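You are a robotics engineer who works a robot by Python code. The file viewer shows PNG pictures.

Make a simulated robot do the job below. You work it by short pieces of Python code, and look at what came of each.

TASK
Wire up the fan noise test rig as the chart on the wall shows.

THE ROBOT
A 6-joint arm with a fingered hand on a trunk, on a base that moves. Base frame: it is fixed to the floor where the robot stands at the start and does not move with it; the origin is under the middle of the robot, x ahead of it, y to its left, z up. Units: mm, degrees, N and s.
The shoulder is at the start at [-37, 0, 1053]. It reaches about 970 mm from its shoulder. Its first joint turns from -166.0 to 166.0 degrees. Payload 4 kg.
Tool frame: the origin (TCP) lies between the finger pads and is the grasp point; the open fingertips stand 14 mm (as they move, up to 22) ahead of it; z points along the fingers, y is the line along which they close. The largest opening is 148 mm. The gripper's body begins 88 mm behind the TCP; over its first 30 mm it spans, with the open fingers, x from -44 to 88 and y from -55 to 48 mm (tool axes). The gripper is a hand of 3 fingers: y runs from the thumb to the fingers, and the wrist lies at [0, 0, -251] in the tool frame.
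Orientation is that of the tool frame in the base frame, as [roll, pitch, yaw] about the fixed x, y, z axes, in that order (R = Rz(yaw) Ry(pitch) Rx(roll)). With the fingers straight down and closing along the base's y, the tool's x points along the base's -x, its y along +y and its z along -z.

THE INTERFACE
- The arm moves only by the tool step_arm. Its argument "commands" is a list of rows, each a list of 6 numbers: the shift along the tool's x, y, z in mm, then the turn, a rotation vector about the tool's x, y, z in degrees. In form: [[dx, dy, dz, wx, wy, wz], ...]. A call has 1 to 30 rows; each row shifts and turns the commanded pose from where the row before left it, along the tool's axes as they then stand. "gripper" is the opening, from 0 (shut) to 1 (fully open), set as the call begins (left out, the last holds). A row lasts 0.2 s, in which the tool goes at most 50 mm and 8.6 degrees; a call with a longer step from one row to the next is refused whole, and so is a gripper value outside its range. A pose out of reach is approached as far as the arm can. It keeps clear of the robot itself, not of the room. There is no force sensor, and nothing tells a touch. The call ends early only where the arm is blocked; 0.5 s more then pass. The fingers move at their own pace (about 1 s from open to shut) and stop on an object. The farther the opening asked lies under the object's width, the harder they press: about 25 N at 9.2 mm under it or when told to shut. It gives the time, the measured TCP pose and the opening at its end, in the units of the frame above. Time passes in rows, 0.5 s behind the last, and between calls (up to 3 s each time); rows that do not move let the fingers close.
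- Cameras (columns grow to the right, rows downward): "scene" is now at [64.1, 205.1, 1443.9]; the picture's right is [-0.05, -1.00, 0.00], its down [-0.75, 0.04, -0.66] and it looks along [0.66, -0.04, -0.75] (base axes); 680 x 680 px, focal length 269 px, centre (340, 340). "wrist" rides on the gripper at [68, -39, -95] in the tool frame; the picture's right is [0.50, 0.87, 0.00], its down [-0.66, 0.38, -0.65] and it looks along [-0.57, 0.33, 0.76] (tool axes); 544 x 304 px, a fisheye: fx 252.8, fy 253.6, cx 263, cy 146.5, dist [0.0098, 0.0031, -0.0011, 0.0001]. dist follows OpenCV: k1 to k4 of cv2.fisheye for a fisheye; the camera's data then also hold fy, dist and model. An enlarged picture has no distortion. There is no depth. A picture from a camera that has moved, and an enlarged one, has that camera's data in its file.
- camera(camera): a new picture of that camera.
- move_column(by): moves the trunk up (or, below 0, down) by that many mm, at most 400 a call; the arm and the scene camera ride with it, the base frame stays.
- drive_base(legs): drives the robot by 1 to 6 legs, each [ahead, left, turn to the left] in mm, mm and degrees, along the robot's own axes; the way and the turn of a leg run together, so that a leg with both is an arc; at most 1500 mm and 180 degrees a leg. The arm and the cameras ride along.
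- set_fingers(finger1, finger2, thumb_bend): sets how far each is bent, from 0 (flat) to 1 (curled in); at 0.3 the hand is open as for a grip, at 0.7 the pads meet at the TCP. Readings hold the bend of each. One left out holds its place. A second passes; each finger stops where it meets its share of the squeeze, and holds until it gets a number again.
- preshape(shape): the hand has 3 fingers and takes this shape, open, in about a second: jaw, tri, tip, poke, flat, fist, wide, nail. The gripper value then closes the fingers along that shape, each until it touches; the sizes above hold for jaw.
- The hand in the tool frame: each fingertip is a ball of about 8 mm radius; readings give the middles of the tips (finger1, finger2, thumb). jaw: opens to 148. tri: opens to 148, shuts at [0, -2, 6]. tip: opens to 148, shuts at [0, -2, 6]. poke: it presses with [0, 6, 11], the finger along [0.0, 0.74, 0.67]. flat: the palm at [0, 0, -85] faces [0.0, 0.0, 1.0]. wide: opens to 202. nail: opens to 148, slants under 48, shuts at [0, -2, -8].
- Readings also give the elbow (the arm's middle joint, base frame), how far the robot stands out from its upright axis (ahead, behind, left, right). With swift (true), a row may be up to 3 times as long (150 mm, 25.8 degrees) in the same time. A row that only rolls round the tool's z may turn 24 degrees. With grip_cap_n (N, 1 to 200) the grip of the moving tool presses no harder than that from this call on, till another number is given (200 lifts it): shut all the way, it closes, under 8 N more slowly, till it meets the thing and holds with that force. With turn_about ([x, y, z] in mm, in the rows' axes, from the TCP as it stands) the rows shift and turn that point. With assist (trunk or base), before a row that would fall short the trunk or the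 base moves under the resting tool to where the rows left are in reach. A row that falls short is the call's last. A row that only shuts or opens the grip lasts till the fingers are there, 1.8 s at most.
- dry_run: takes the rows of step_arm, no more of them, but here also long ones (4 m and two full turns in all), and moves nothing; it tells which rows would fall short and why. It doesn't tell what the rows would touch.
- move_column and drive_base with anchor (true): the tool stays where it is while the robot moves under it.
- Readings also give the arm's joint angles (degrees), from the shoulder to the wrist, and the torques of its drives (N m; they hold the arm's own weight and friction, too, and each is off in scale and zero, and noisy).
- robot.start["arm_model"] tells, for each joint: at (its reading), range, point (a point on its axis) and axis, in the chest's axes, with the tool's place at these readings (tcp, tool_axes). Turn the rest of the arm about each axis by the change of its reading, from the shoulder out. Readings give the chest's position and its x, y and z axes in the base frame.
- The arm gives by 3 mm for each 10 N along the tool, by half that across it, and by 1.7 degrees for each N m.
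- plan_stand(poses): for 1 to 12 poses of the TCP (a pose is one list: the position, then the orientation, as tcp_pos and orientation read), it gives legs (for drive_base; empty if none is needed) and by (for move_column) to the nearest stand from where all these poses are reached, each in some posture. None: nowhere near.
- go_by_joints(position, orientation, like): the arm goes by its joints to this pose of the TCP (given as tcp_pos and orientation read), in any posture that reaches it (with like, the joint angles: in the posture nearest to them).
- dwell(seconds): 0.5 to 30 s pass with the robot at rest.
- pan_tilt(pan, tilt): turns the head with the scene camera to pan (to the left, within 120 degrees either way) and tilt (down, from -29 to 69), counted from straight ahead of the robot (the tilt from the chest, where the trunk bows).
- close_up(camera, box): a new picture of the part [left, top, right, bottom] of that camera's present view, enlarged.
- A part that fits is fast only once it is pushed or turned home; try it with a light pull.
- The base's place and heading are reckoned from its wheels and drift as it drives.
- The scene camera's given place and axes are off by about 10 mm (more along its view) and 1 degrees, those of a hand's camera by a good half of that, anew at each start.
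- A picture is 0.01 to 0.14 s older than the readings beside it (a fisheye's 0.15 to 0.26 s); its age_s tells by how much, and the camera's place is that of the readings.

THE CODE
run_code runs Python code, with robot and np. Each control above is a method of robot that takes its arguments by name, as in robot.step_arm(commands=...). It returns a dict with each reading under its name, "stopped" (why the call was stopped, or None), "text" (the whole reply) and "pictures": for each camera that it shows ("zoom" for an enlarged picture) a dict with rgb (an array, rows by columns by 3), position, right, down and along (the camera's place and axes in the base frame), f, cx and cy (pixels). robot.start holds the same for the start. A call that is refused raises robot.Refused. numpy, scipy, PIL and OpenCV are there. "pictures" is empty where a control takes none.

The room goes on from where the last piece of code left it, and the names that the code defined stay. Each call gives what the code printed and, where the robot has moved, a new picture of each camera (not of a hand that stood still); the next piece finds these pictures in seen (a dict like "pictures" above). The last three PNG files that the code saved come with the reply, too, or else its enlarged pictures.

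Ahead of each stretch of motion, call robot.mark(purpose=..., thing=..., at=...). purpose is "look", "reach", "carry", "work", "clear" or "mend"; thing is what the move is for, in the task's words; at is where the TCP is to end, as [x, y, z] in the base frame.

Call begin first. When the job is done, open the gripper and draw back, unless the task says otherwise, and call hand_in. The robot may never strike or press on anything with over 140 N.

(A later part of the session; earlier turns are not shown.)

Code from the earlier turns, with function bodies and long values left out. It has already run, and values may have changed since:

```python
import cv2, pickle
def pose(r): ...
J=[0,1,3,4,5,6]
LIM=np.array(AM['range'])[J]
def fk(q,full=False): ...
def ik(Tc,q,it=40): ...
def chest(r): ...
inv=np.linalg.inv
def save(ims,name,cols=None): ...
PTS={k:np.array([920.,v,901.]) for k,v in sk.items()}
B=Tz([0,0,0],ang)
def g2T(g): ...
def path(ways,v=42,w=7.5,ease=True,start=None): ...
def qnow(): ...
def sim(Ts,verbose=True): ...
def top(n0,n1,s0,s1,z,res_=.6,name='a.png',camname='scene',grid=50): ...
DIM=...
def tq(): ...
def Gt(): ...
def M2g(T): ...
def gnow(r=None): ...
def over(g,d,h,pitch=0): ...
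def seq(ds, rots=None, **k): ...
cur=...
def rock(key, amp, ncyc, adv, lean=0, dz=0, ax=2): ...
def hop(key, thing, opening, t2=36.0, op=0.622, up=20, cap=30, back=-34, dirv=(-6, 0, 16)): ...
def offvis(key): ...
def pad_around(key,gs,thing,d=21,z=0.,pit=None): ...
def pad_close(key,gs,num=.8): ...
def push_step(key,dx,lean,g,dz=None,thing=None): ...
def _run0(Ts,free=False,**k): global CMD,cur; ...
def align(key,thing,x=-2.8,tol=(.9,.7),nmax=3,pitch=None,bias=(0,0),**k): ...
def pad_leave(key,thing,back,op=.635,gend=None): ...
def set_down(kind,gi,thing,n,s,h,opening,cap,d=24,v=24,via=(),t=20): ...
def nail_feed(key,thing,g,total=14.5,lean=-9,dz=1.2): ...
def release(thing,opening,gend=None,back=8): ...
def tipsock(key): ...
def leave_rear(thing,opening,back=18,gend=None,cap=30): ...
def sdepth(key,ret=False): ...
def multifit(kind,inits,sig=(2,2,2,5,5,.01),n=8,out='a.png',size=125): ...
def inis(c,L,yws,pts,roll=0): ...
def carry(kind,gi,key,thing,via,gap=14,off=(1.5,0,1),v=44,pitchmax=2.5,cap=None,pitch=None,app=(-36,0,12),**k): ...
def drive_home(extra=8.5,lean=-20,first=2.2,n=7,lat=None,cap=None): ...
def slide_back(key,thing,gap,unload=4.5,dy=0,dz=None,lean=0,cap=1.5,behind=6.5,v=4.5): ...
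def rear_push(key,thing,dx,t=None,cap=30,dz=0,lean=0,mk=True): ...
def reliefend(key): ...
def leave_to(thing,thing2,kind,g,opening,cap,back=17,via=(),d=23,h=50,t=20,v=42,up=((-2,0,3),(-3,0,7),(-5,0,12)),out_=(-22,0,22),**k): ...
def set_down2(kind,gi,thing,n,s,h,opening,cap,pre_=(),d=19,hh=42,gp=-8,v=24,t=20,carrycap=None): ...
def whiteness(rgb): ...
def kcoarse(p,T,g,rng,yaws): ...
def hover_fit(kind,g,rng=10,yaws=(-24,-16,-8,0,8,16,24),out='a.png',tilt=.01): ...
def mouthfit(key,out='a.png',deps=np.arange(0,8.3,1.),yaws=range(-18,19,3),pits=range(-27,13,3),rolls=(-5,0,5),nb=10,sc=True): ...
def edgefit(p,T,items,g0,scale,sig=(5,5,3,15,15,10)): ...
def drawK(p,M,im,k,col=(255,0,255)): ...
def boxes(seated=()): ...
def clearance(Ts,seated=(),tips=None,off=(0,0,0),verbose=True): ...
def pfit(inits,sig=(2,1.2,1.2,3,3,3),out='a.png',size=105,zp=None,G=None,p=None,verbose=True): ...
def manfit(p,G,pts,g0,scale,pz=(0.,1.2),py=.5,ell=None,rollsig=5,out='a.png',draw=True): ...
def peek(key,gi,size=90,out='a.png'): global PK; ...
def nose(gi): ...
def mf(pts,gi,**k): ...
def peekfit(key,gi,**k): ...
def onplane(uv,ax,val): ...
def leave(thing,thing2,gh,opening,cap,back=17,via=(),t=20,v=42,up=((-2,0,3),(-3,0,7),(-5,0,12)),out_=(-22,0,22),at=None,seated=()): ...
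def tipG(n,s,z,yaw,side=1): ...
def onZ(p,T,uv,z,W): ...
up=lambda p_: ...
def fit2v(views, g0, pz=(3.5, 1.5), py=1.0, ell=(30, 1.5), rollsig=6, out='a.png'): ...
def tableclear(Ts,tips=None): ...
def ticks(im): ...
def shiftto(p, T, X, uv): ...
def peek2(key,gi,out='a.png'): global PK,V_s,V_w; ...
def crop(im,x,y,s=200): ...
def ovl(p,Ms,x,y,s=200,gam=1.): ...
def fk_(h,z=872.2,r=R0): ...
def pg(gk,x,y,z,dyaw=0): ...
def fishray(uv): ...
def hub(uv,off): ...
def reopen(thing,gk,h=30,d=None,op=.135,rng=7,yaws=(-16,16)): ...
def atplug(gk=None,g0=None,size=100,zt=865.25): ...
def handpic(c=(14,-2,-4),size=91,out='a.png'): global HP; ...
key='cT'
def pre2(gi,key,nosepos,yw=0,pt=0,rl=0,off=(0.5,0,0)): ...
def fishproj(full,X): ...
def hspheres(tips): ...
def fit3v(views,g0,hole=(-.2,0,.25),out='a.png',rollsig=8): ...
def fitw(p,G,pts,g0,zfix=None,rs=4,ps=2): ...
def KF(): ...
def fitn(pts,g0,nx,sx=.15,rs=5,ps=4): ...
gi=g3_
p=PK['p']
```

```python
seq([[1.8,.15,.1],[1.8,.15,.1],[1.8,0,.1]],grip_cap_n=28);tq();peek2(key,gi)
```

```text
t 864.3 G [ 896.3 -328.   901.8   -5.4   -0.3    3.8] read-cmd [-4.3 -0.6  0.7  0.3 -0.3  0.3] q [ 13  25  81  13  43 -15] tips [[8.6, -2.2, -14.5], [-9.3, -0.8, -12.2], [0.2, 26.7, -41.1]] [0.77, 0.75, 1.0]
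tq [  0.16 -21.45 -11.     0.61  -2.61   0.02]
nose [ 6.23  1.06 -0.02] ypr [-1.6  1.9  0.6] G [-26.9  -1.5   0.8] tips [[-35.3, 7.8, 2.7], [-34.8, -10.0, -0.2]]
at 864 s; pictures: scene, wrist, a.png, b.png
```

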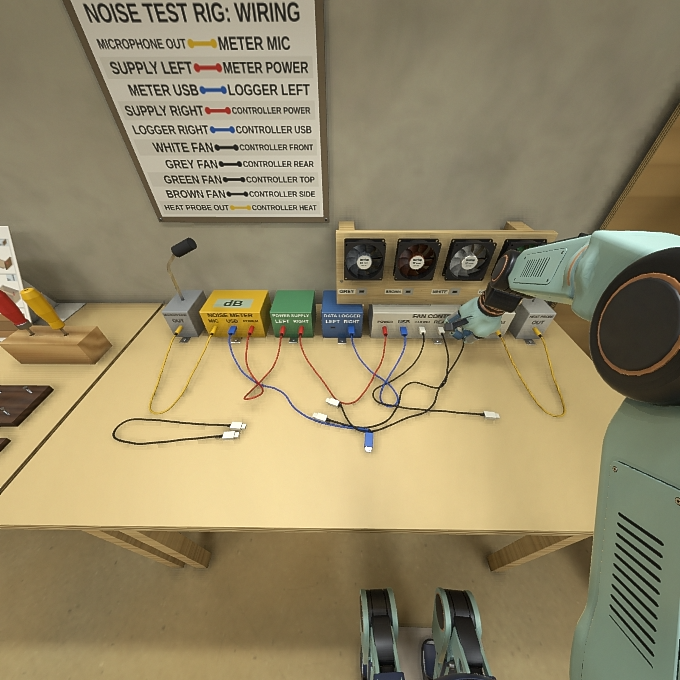

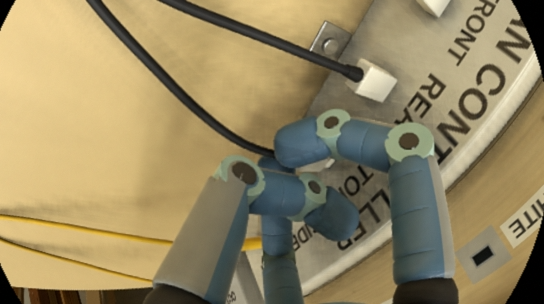

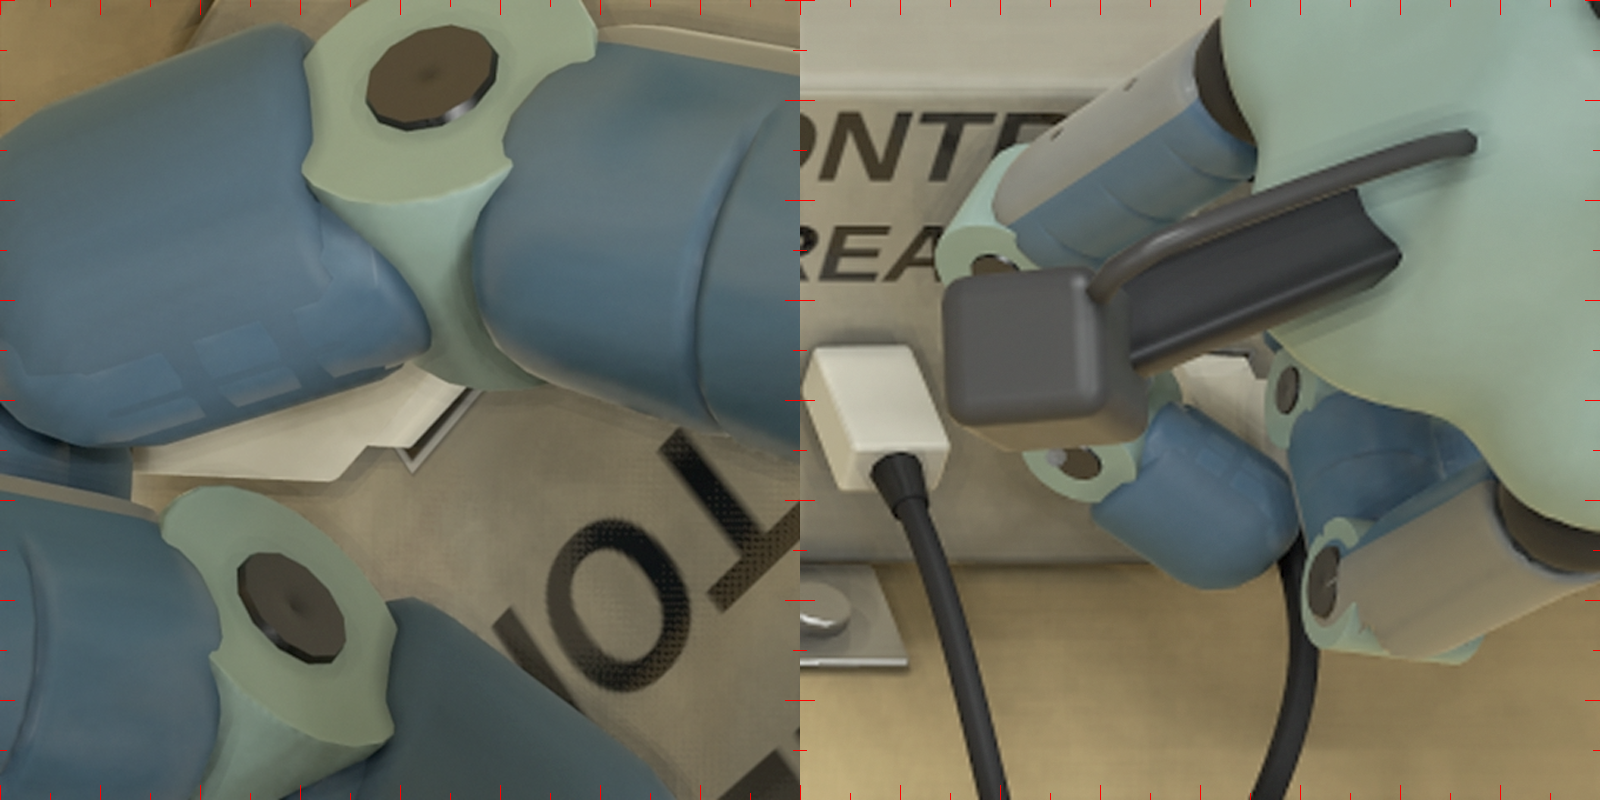

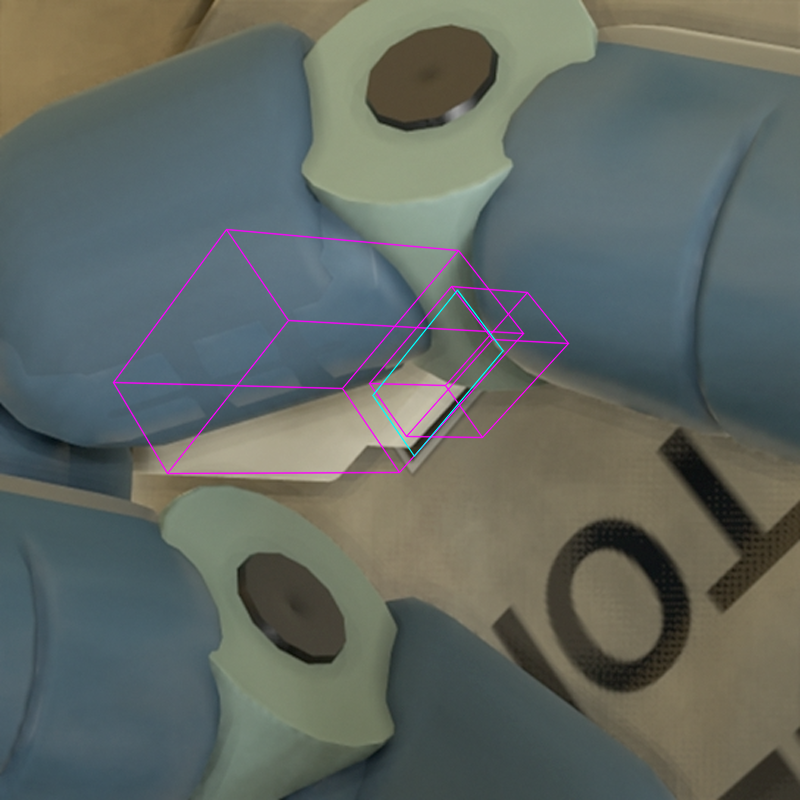

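```python
T=B@PK['GB']@inv(Gt());clearance([T],('cR',))
q=PK['q'];p=PK['p']
save(cv2.resize(up(q)[330:450,370:500],None,fx=7,fy=7,interpolation=cv2.INTER_CUBIC),'a.png')
save(cv2.resize(up(p)[350:500,110:500],None,fx=4,fy=4,interpolation=cv2.INTER_CUBIC),'b.png')
pw=[('FR',(333,481)),('pright',(409,449)),('right',(135,473)),('front',(366,447)),('pright',(370,447))]
ps=[('pright',(447,358)),('pright',(454,377))]
g3_=fit3v([(p,PK['G'],pw,.05,2.),(q,shiftto(q,B,PTS[key],(404,367.8))@PK['GB'],ps,.4,2.)],gi,out='c.png');nose(g3_)
```

```text
{'ctrl': (5.9, 0, 9), 'cR': (10.2, 0, 4), 'cRr': (13.4, 0, 4)}
shift [0.99 0.39]
g [18.4  4.3 -0.3 -4.8  7.1 -4.2] sd [1.4 0.9 0.7 5.3 4.  3.4] shift [ 0.   0.   0.1 -0. ] res [ 0.1 -0.6 -0.2 -0.1  0.1 -0.1  0.   0.  -0.   0.1  0.2 -0.1 -0.1  0.1 -0. ] [[-27.9, 2.1, -1.6], [-24.2, -15.4, -4.1]]
nose [-0.17 -0.2   0.05] ypr [-9.5  6.7 -0.2] G [-26.9  -1.5   0.8] tips [[-35.3, 7.8, 2.7], [-34.8, -10.0, -0.2]]
at 864 s; pictures: a.png, b.png, c.png
```

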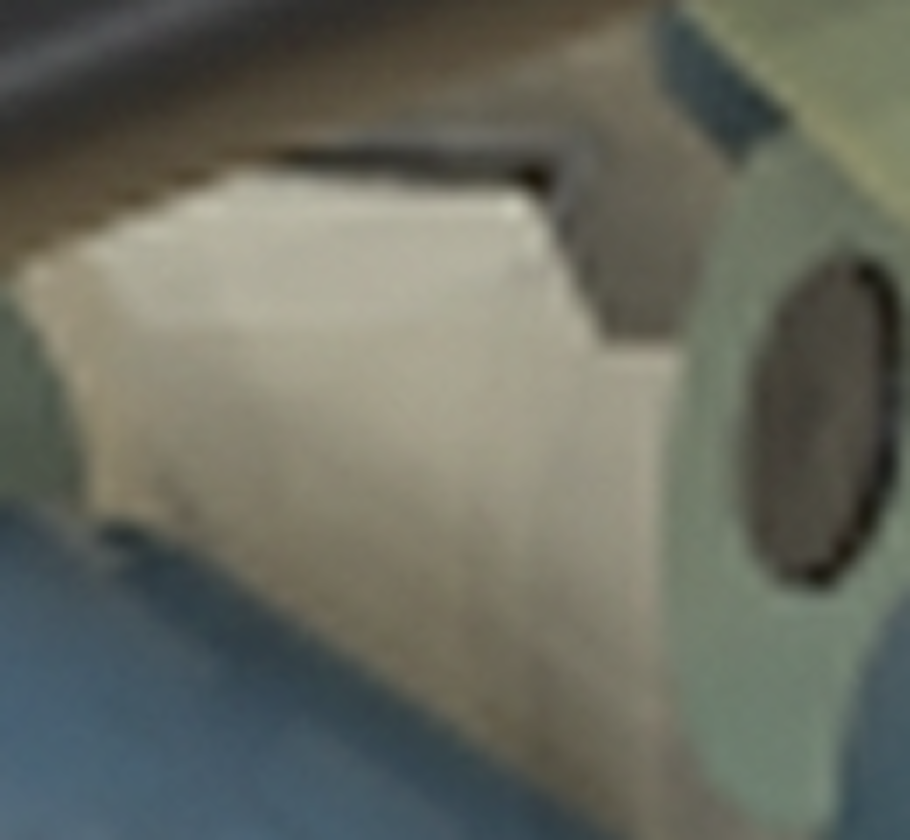

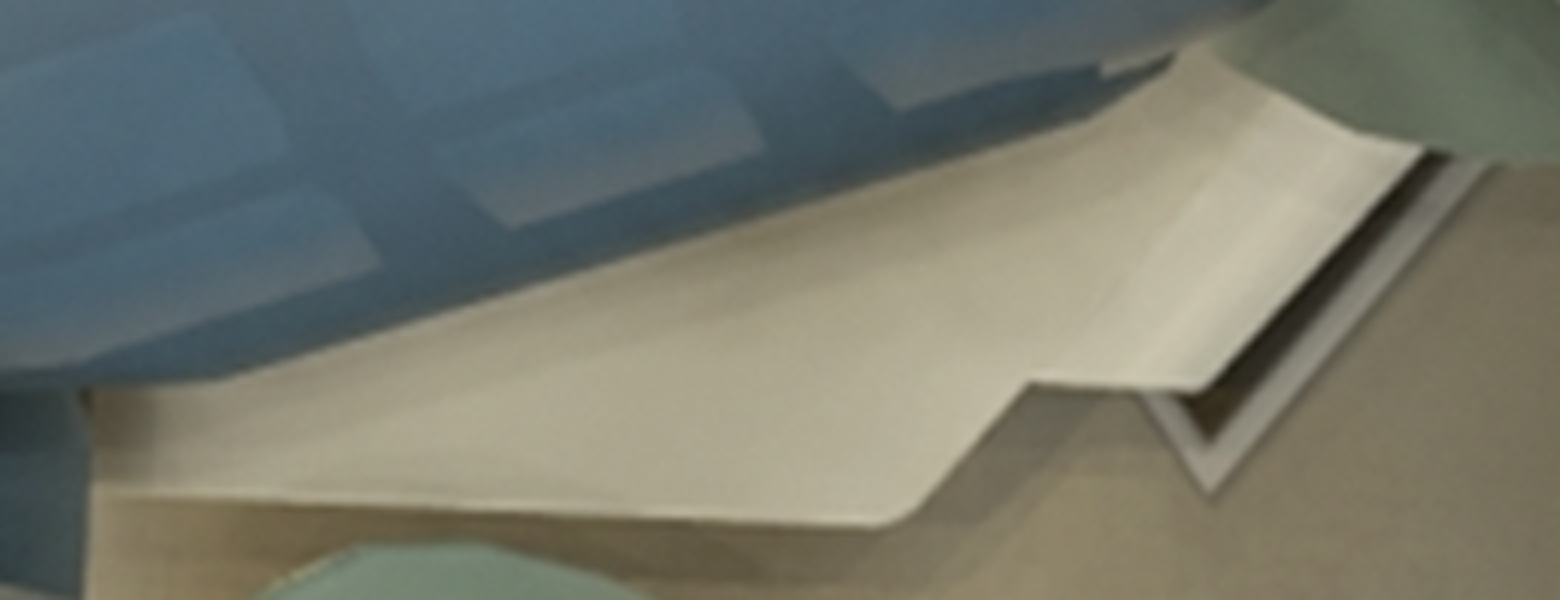

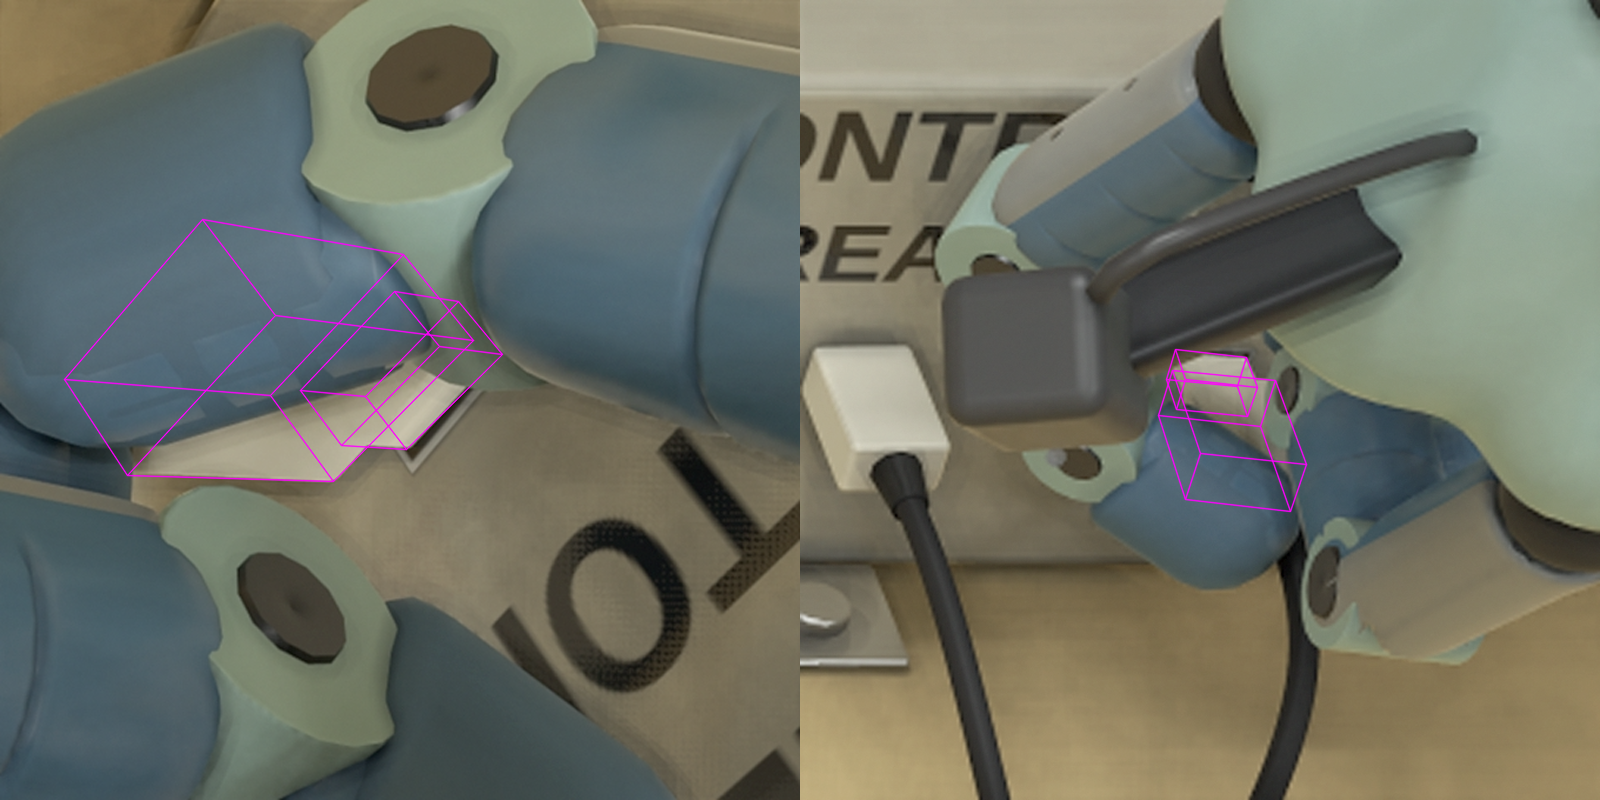

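```python
seq([[-3,0,0],[-2.5,0,0],[-.5,0,.15],[0,0,.15],[1.8,0,0],[2,0,0],[2,0,0]],[(0,0,0),(0,0,0),(-2.5,0,0),(-2.5,0,0),(0,0,0),(0,0,0),(0,0,0)]);tq();peek2(key,gi)
q=PK['q'];p=PK['p']
save(cv2.resize(up(q)[330:450,370:500],None,fx=7,fy=7,interpolation=cv2.INTER_CUBIC),'c.png')
save(cv2.resize(up(p)[350:500,110:500],None,fx=4,fy=4,interpolation=cv2.INTER_CUBIC),'b.png')
```

```text
t 866.2 G [ 896.1 -328.   902.1   -5.3   -0.8   -1.2] read-cmd [-2.2 -0.   0.9  0.  -0.1  0.2] q [11 24 82  4 41 -8] tips [[7.4, -1.2, -13.8], [-10.3, 0.3, -10.9], [0.2, 26.7, -41.1]] [0.77, 0.75, 1.0]
tq [ -0.37 -20.88 -10.19   0.41  -2.18   0.04]
nose [6.61 1.39 0.77] ypr [-2.2  2.  -4.5] G [-26.5  -0.8   1.9] tips [[-33.8, 7.4, 2.8], [-33.1, -10.5, 0.9]]
at 866 s; pictures: scene, wrist, a.png, c.png, b.png
```

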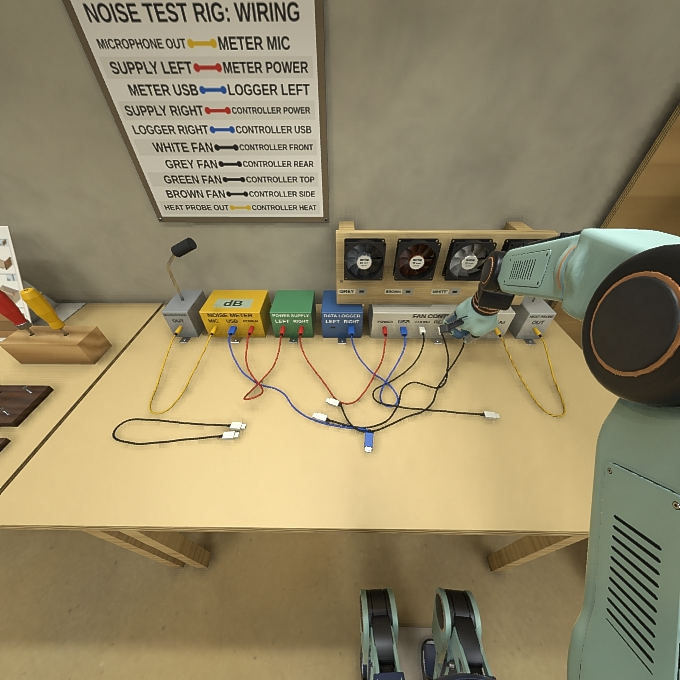

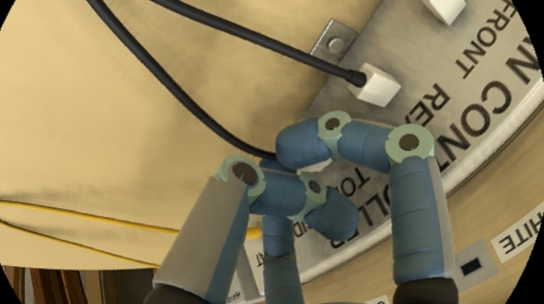

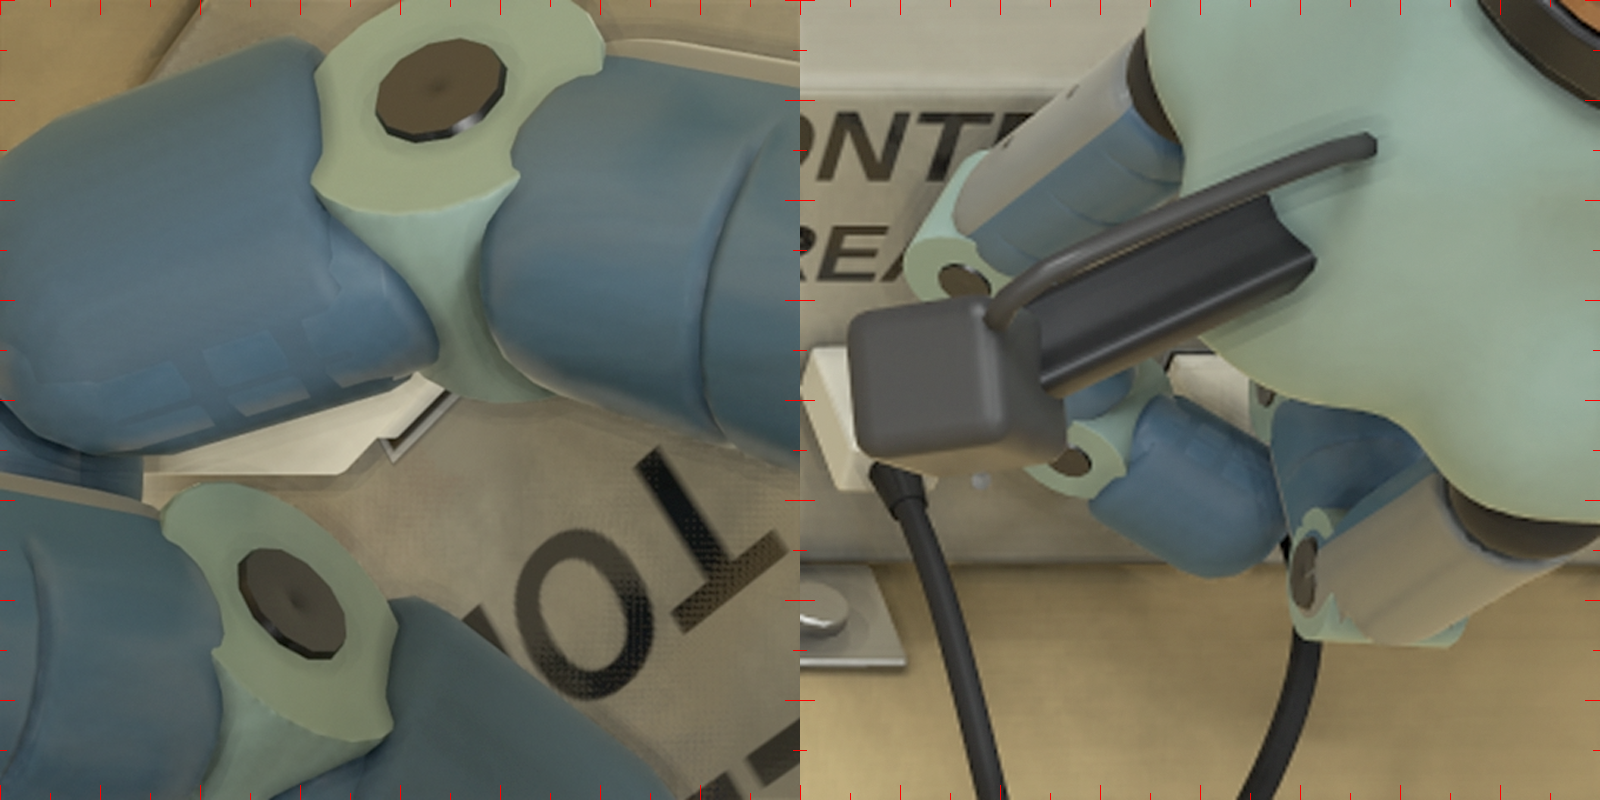

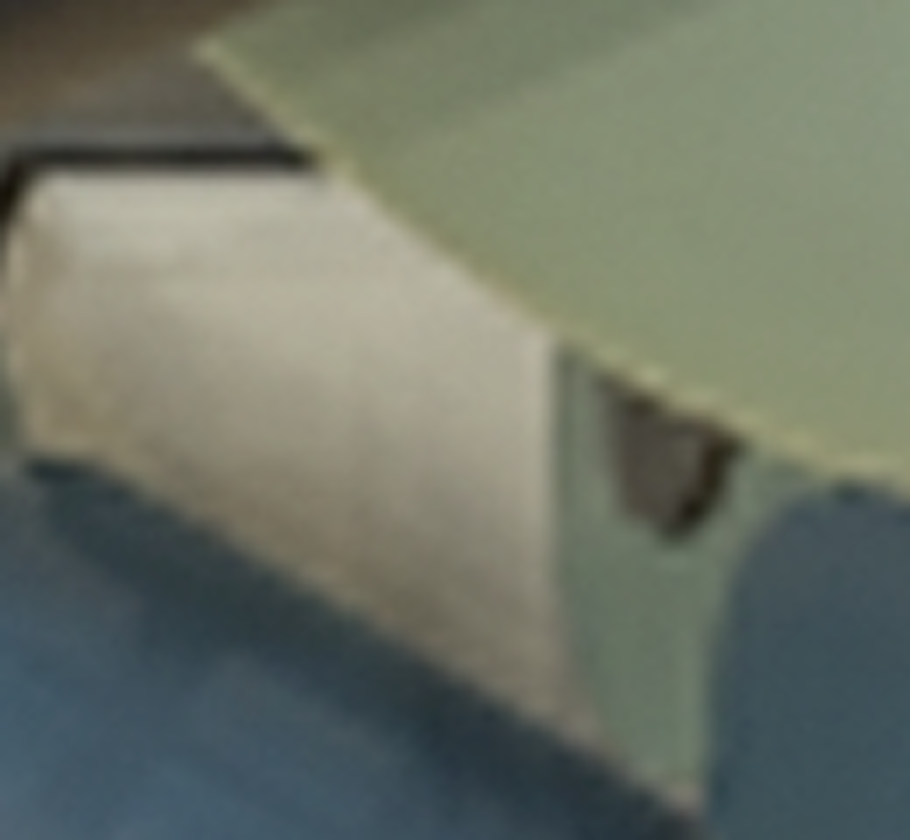

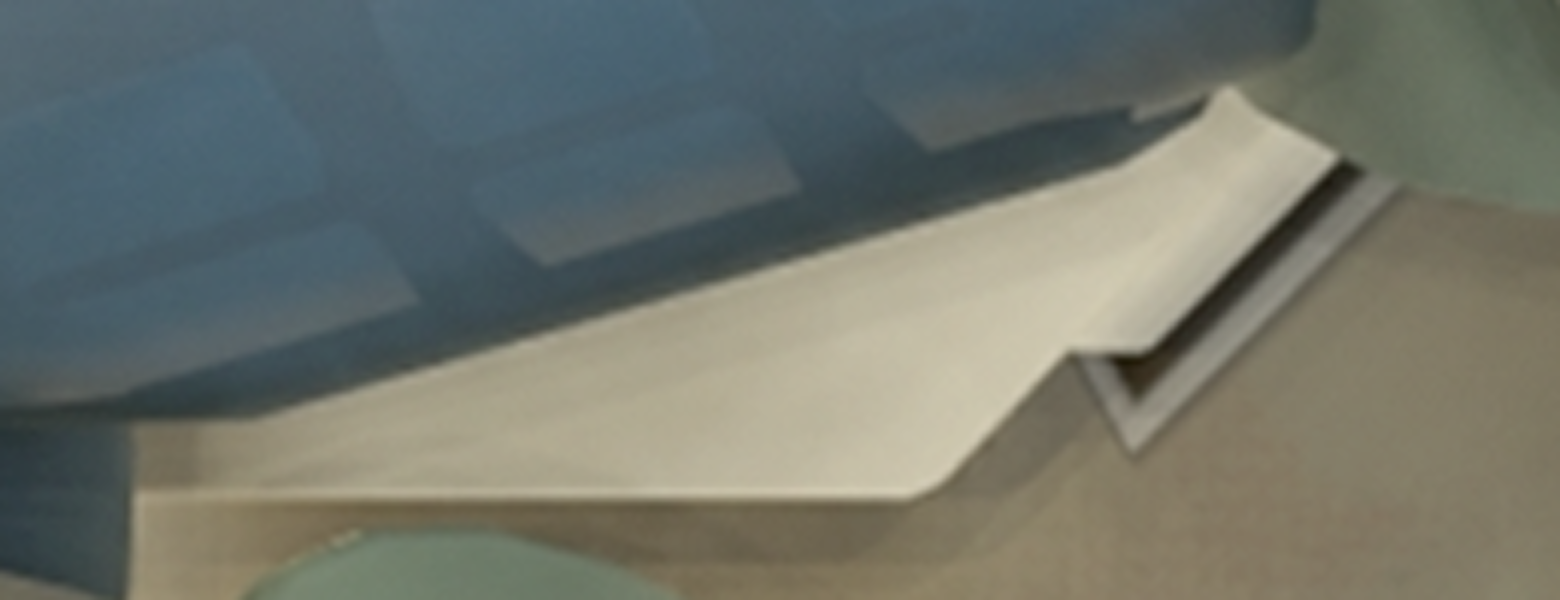

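```python
T=B@PK['GB']@inv(Gt());clearance([T],('cR',))
seq([[2.2,0,0],[2.3,0,.1],[2.3,0,.1]],[(0,-1,0),(0,-1.3,0),(0,-1.3,0)]);tq();peek2(key,gi);clearance([B@PK['GB']@inv(Gt())],('cR',))
p=PK['p'];save(cv2.resize(up(p)[350:520,70:460],None,fx=4,fy=4,interpolation=cv2.INTER_CUBIC),'b.png')
```

```text
{'ctrl': (4.6, 0, 9), 'cR': (8.2, 0, 4), 'cRr': (11.4, 0, 4)}
t 867.3 G [ 902.9 -328.   902.3   -5.4   -4.4   -0.8] read-cmd [-4.8 -1.   0.4 -0.2 -0.1  0. ] q [11 24 85  6 36 -9] tips [[6.9, -2.9, -14.3], [-10.2, 0.1, -11.2], [0.2, 26.7, -41.1]] [0.77, 0.75, 1.0]
tq [ -0.15 -20.85 -10.39   0.34  -2.37   0.04]
nose [12.36  0.43  2.81] ypr [-2.3 -1.6 -4.5] G [-20.7  -1.7   1.9] tips [[-29.9, 6.2, 2.0], [-27.6, -11.3, 0.7]]
{'ctrl': (1.9, 0, 9), 'cR': (8.6, 0, 4), 'cRr': (11.9, 0, 4)}
at 867 s; pictures: scene, wrist, a.png, b.png
```

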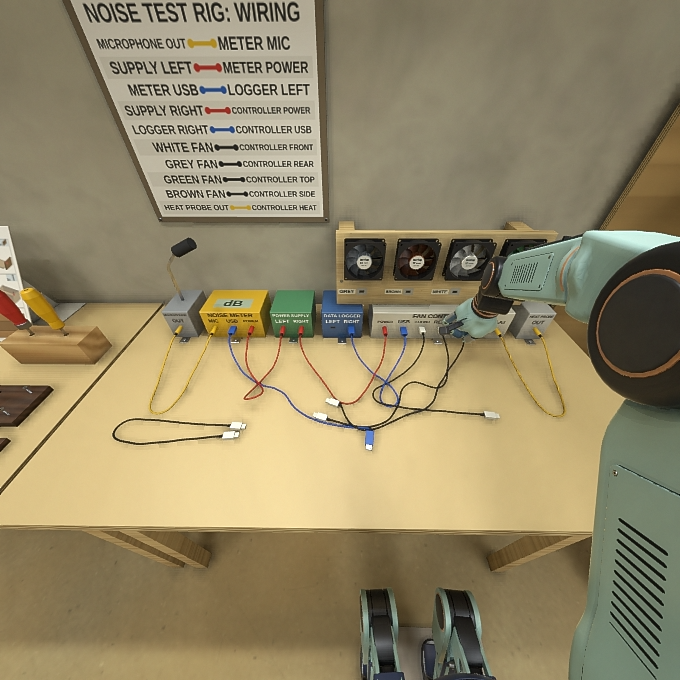

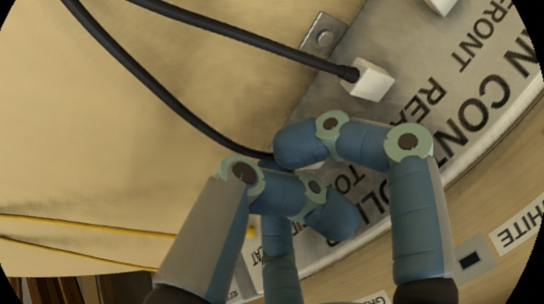

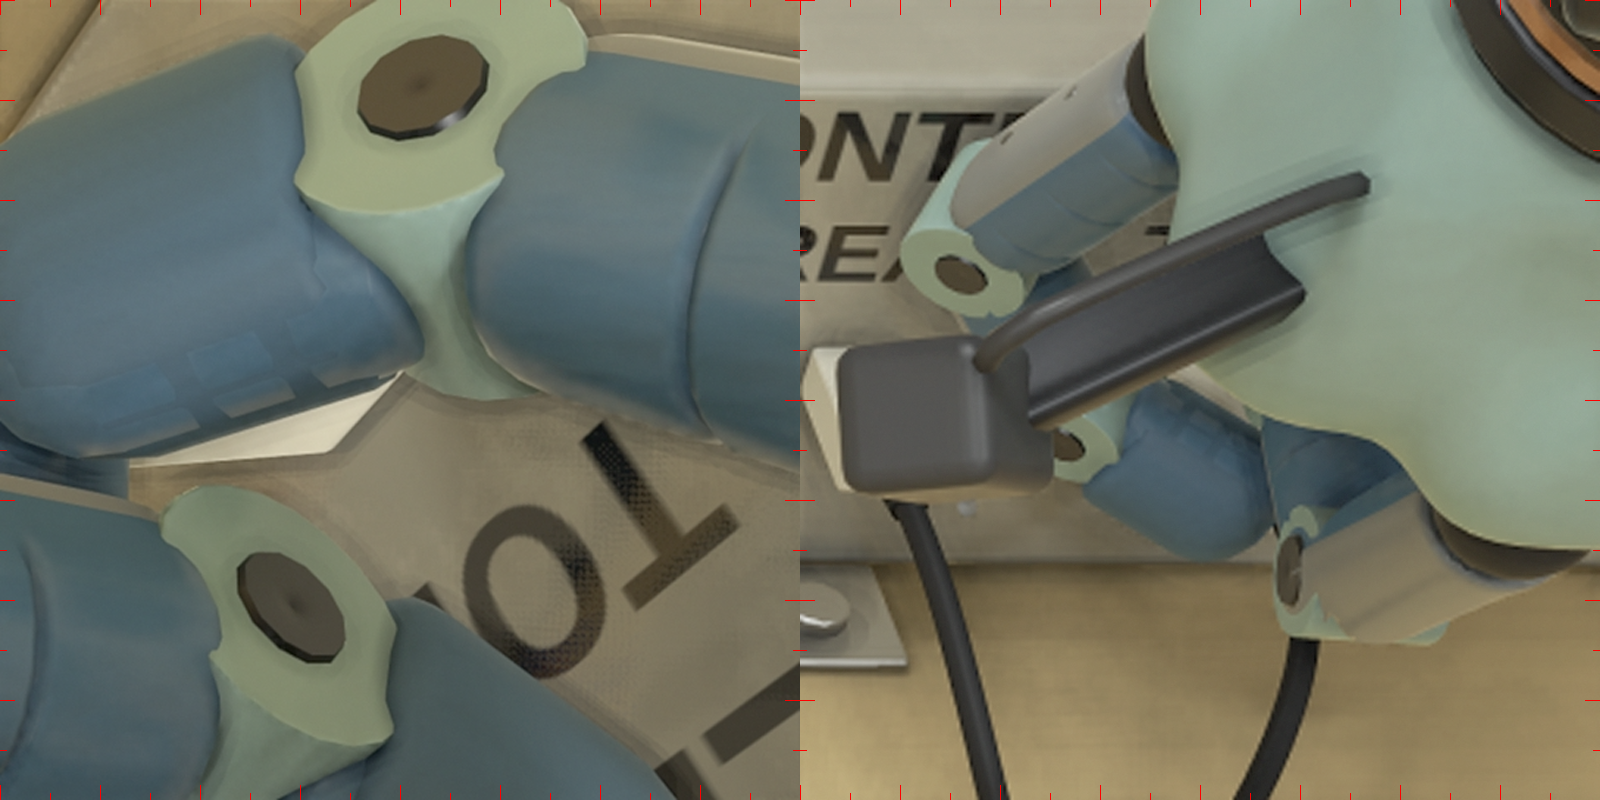

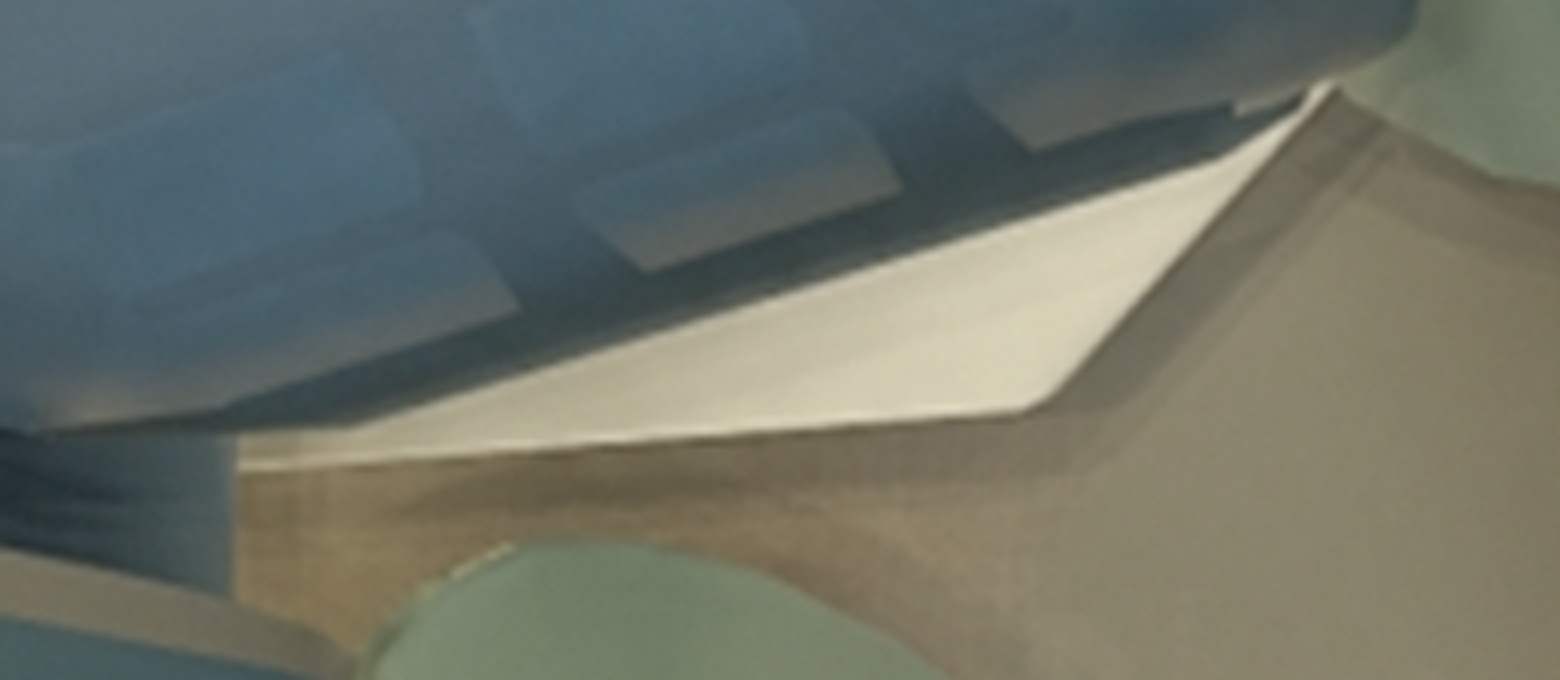

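```python
print('FR at z',onplane((329,453),2,3.95),'at y',onplane((329,453),1,-7.3),'on face',onplane((329,453),0,0),onplane((403,373),0,0))
top(540,860,-380,300,864,res_=.6,name='b.png')
```

```text
FR at z [ 0.32 -7.57  3.95] at y [-0.02 -7.3   4.13] on face [ 0.   -7.32  4.12] [0.   1.52 3.97]
px->n=860-0.6*y, s=300-0.6*x
at 867 s; pictures: b.png
```

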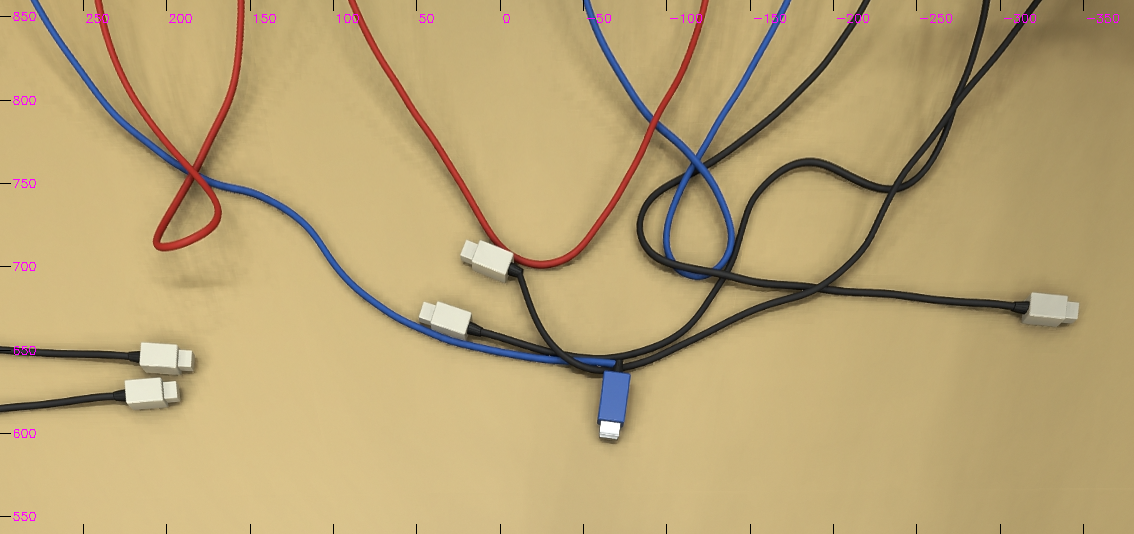

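```python
top(585,725,-150,50,864,res_=.2,name='a.png',grid=20)
print(DIM['B'],PTS['lL'],PTS['mU']); print(LIM)
Ci=inv(chest(cur))
for yaw in(-100,-120,-130,-140,-150,-160,-175):
    for pit,rl in((0,0),(10,0),(-10,0),(0,8),(0,-8)):
        q0=qnow().copy();q0[0]=25;q0[5]=150;q0[3]=-20
        q,e=ik(Ci@g2T([625,-75,871,yaw,pit,rl]),q0);print(yaw,pit,rl,q.round(),round(e,1))
```

```text
px->n=725-0.2*y, s=50-0.2*x
{'L': 27.7, 'W': 15.65, 'H': 8.9, 'Lp': 9.3, 'Wp': 12.0, 'Hp': 4.5, 'Lr': 7.5, 'r1': 3.5, 'r2': 2.55, 'c': 1.2, 'fil': 0.7} [920.    13.   901.88] [920.   283.1  901.88]
[[-164.  164.]
 [ -84.  118.]
 [   2.  147.]
 [-164.  164.]
 [-115.  115.]
 [-172.  172.]]
-100 0 0 [-38.  38. 110. -49.  11.  57.] 0.0
-100 10 0 [-34.  34. 114. -42.   2.  49.] 0.0
-100 -10 0 [-42.  44. 105. -54.  19.  62.] 0.0
-100 0 8 [-41.  36. 114. -57.   6.  67.] 0.0
-100 0 -8 [-36.  41. 105. -43.  16.  48.] 0.0
-120 0 0 [-35.  41. 105. -43.  15.  69.] 0.0
-120 10 0 [-32.  35. 112. -38.   4.  65.] 0.0
-120 -10 0 [-37.  47.  99. -46.  25.  72.] 0.0
-120 0 8 [-39.  39. 109. -50.  12.  79.] 0.0
-120 0 -8 [-32.  43. 102. -36.  19.  61.] 0.0
-130 0 0 [-34.  41. 104. -39.  16.  76.] 0.0
-130 10 0 [-32.  36. 111. -36.   5.  73.] 0.0
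-130 -10 0 [-35.  48.  97. -41.  27.  78.] 0.2
-130 0 8 [-37.  40. 107. -47.  14.  85.] 0.0
-130 0 -8 [-30.  43. 101. -32.  20.  67.] 0.0
-140 0 0 [-32.  42. 103. -36.  17.  82.] 0.1
-140 10 0 [-30.  36. 110. -34.   6.  80.] 0.1
-140 -10 0 [-33.  48.  95. -37.  28.  83.] 0.1
-140 0 8 [-36.  42. 104. -43.  16.  91.] 0.1
-140 0 -8 [-28.  43. 101. -29.  20.  73.] 0.0
-150 0 0 [-30.  42. 102. -33.  18.  89.] 0.0
-150 10 0 [-29.  36. 110. -32.   6.  88.] 0.0
-150 -10 0 [-30.  49.  94. -33.  29.  89.] 0.0
-150 0 8 [-34.  42. 103. -40.  18.  98.] 0.0
-150 0 -8 [-26.  43. 101. -25.  19.  80.] 0.1
-160 0 0 [-28.  42. 102. -29.  18.  95.] 0.0
-160 10 0 [-28.  36. 109. -30.   6.  96.] 0.0
-160 -10 0 [-28.  49.  94. -29.  29.  94.] 0.0
-160 0 8 [-32.  43. 102. -37.  19. 104.] 0.0
-160 0 -8 [-24.  42. 102. -22.  18.  86.] 0.0
-175 0 0 [-25.  42. 102. -24.  17. 105.] 0.0
-175 10 0 [-27.  36. 110. -27.   6. 107.] 0.0
-175 -10 0 [-24.  48.  95. -22.  28. 103.] 0.0
-175 0 8 [-29.  43. 101. -31.  20. 113.] 0.0
-175 0 -8 [-21.  41. 103. -17.  16.  95.] 0.0
at 867 s; pictures: a.png
```

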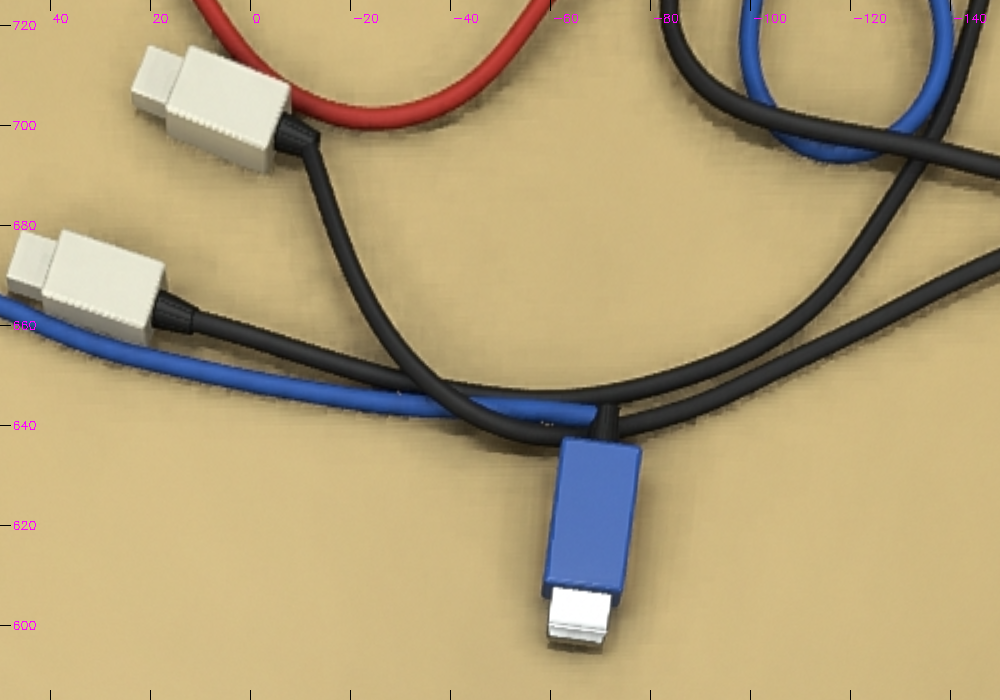

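```python
gb=np.array([606.5,-66,866.0,-188.5,0,0]);th2='blue plug of the lead from meter USB (logger left)'
g2=gnow()+[-27,0,22,0,0,0]
Ts=path([g2+[-22,0,22,0,1.7,0],[760,-230,965,-70,0,0],[665,-110,950,-150,0,0],over(gb,20,50)],start=g2,v=42,w=8);sim(Ts);tableclear(Ts)
```

```text
sim ok True n 25 end [-24.  38. 100. -20.  22. 115.   0.] min [-25.  33.  89. -50. -16. -99.   0.] max [  5.  44. 100. -19.  31. 115.   0.] min|J6| 1.0 maxstep [ 3.  5.  5.  6.  4. 15.]
table clearance 45.0 25 15
at 867 s; pictures: none, as the robot has not moved
```

```python
ok,Q=sim(Ts);print(Q[::2].round());print(np.array([M2g(inv(B)@T@Gt()) for T in Ts[::4]]).round());print(qnow(),g2)
```

```text
sim ok True n 25 end [-24.  38. 100. -20.  22. 115.   0.] min [-25.  33.  89. -50. -16. -99.   0.] max [  5.  44. 100. -19.  31. 115.   0.] min|J6| 1.0 maxstep [ 3.  5.  5.  6.  4. 15.]
[[  5.  44.  89. -19. -16. -99.   0.]
 [  4.  37.  95. -22. -12. -92.   0.]
 [ -1.  33.  98. -35. -10. -63.   0.]
 [ -7.  33.  98. -44.  -4. -37.   0.]
 [-12.  34.  97. -48.   3. -14.   0.]
 [-16.  35.  95. -50.  11.   5.   0.]
 [-20.  36.  93. -49.  18.  23.   0.]
 [-22.  38.  91. -46.  24.  39.   0.]
 [-24.  39.  90. -42.  28.  55.   0.]
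 [-25.  40.  90. -37.  30.  70.   0.]
 [-25.  40.  91. -32.  31.  84.   0.]
 [-25.  39.  94. -27.  28.  98.   0.]
 [-24.  38.  99. -21.  23. 112.   0.]]
[[ 876. -328.  924.   -5.   -4.   -1.]
 [ 803. -297.  960.  -25.   -1.   -0.]
 [ 774. -249.  965.  -57.   -0.   -0.]
 [ 736. -200.  964.  -89.    0.    0.]
 [ 697. -150.  958. -121.    0.    0.]
 [ 662. -107.  949. -153.    0.    0.]
 [ 630.  -73.  920.  175.    0.    0.]]
[10.8 23.6 84.7  6.  35.7 -9. ] [ 875.88 -327.98  924.29   -5.35   -4.39   -0.82]
at 867 s; pictures: none, as the robot has not moved
```

```python
am=robot.start['arm_model']
q0=np.array(am['at'])[J]
print(np.round(chest(cur)@fk(qnow())-pose(cur),2))
import types,dis
def gl(code):
    s={i.argval for i in dis.get_instructions(code) if i.opname=='LOAD_GLOBAL'}
    for c_ in code.co_consts:
        if isinstance(c_,types.CodeType):s|=gl(c_)
    return s
use={}
for n_,f_ in list(globals().items()):
    if isinstance(f_,types.FunctionType) and f_.__globals__ is globals():
        for v_ in gl(f_.__code__):
            if v_ in globals() and not isinstance(globals()[v_],(types.FunctionType,types.ModuleType,type)) and len(v_)<=4:use.setdefault(v_,[]).append(n_)
print({a_:b_[:3] for a_,b_ in use.items()})
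```

```text
[[ 0.    0.    0.    0.78]
 [ 0.   -0.    0.    0.43]
 [ 0.    0.    0.    0.78]
 [ 0.    0.    0.    0.  ]]
{'Rb': ['topview', 'onn'], 'M0': ['fk'], 'PT': ['fk'], 'q0': ['fk'], 'AX': ['fk'], 'e_z': ['G_in_tool'], 'e_r': ['G_in_tool'], 'LIM': ['sols', 'sim'], 'C0': ['evalstand'], 'sk': ['evalstand', 'BA'], 'fs': ['evalstand', 'BA'], 'inv': ['evalstand', 'zoom_at', 'f'], 'CAL': ['C_', 'BA'], 'TC': ['zoom_at', 'gof', 'Gof'], 'B': ['rect_face', 'measure', 'gnow'], 'PTS': ['find_sock', 'measure', 'BA'], 'AREA': ['find_sock'], 'KIND': ['find_sock', 'retip', 'depth'], 'OBS': ['add_obs', 'BA'], 'cur': ['f', 'qnow', 'sim'], 'CMD': ['f', 'nudge', 'Gb'], 'DEV': ['BA'], 'WPRI': ['BA'], 'WSD': ['BA'], 'BS': ['BA'], 'TILT': ['Gt'], 'PR': ['Gt'], 'PZ': ['Gt'], 'J': ['qnow', 'tq'], 'GEO': ['feat', 'hover_fit', '_hover_fit0'], 'DIM': ['fit_plug', 'coarse', 'plug_obs'], 'TOBS': ['tip_obs'], 'ws0': ['caps'], 'REF': ['make_ref', 'labels'], 'RES': ['labels'], 'Tt': ['cap3'], 'cw': ['cap3'], 'ZT': ['front', 'dims_fit'], 'FULL': ['_zoom0'], 'OPEN': ['pad_hover'], 'PK': ['nose', 'mf', 'peekfit'], 'jn': ['fk_'], 'er': ['hub'], 'o': ['hub'], 'nn': ['hub'], 'F': ['fitw']}
at 867 s; pictures: none, as the robot has not moved
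```

```python
def ikat(g,verbose=True):
    Ts_=path([g],v=60,w=10,ease=False);ok_,Q_=sim(Ts_,False)
    if verbose:print(np.round(g),ok_,Q_[-1].round())
    return ok_,Q_[-1]
for yw in(-90,-110,-125,-140,-188,172):
    for pit,rl in((0,0),(12,0),(-12,0),(0,10),(0,-10)):ikat([625,-75,871,yw,pit,rl])
```

```text
[625 -75 871 -90   0   0] True [-33.  12. 112. -27.  60. 139.   0.]
[625 -75 871 -90  12   0] True [-27.   7. 116. -16.  51. 127.   0.]
[625 -75 871 -90 -12   0] True [-37.  17. 109. -34.  70. 147.   0.]
[625 -75 871 -90   0  10] True [-36.   8. 119. -37.  53. 152.   0.]
[625 -75 871 -90   0 -10] True [-30.  16. 106. -20.  68. 129.   0.]
[ 625  -75  871 -110    0    0] True [-30.  14. 108. -21.  65. 152.   0.]
[ 625  -75  871 -110   12    0] True [-26.   8. 114. -13.  54. 144.   0.]
[ 625  -75  871 -110  -12    0] True [-34.  21. 101. -25.  77. 156.   0.]
[ 625  -75  871 -110    0   10] True [-34.  12. 113. -30.  60. 165.   0.]
[ 625  -75  871 -110    0  -10] True [-27.  18. 102. -12.  72. 141.   0.]
[ 625  -75  871 -125    0    0] True [-28.  16. 105. -16.  68. 161.   0.]
[ 625  -75  871 -125   12    0] True [-25.   9. 113. -11.  55. 156.   0.]
[ 625  -75  871 -125  -12    0] True [-30.  23.  97. -19.  80. 164.   0.]
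[ 625  -75  871 -125    0   10] False [-32.  14. 109. -25.  65. 174.   0.]
[ 625  -75  871 -125    0  -10] True [-24.  18. 101.  -7.  73. 151.   0.]
[ 625  -75  871 -140    0    0] True [-25.  17. 103. -11.  70. 171.   0.]
[ 625  -75  871 -140   12    0] True [-24.  10. 112.  -8.  56. 169.   0.]
[ 625  -75  871 -140  -12    0] False [-26.  24.  94. -12.  83. 172.   0.]
[ 625  -75  871 -140    0   10] False [-30.  16. 105. -20.  68. 183.   0.]
[ 625  -75  871 -140    0  -10] True [-21.  18. 100.  -2.  73. 160.   0.]
[ 625  -75  871 -188    0    0] False [-16.  16. 104.   5.  68. 202.   0.]
[ 625  -75  871 -188   12    0] False [-19.   9. 112.  -0.  55. 207.   0.]
[ 625  -75  871 -188  -12    0] False [-14.  23.  95.   9.  80. 199.   0.]
[ 625  -75  871 -188    0   10] False [-21.  18. 100.  -3.  73. 212.   0.]
[ 625  -75  871 -188    0  -10] False [-12.  14. 107.  15.  64. 190.   0.]
[625 -75 871 172   0   0] True [ -16.   16.  104.    5.   68. -158.    0.]
[625 -75 871 172  12   0] True [ -19.    9.  112.   -0.   55. -153.    0.]
[625 -75 871 172 -12   0] True [ -14.   23.   95.    9.   80. -161.    0.]
[625 -75 871 172   0  10] True [ -21.   18.  100.   -3.   73. -148.    0.]
[625 -75 871 172   0 -10] True [ -12.   14.  107.   15.   64. -170.    0.]
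at 867 s; pictures: none, as the robot has not moved
```

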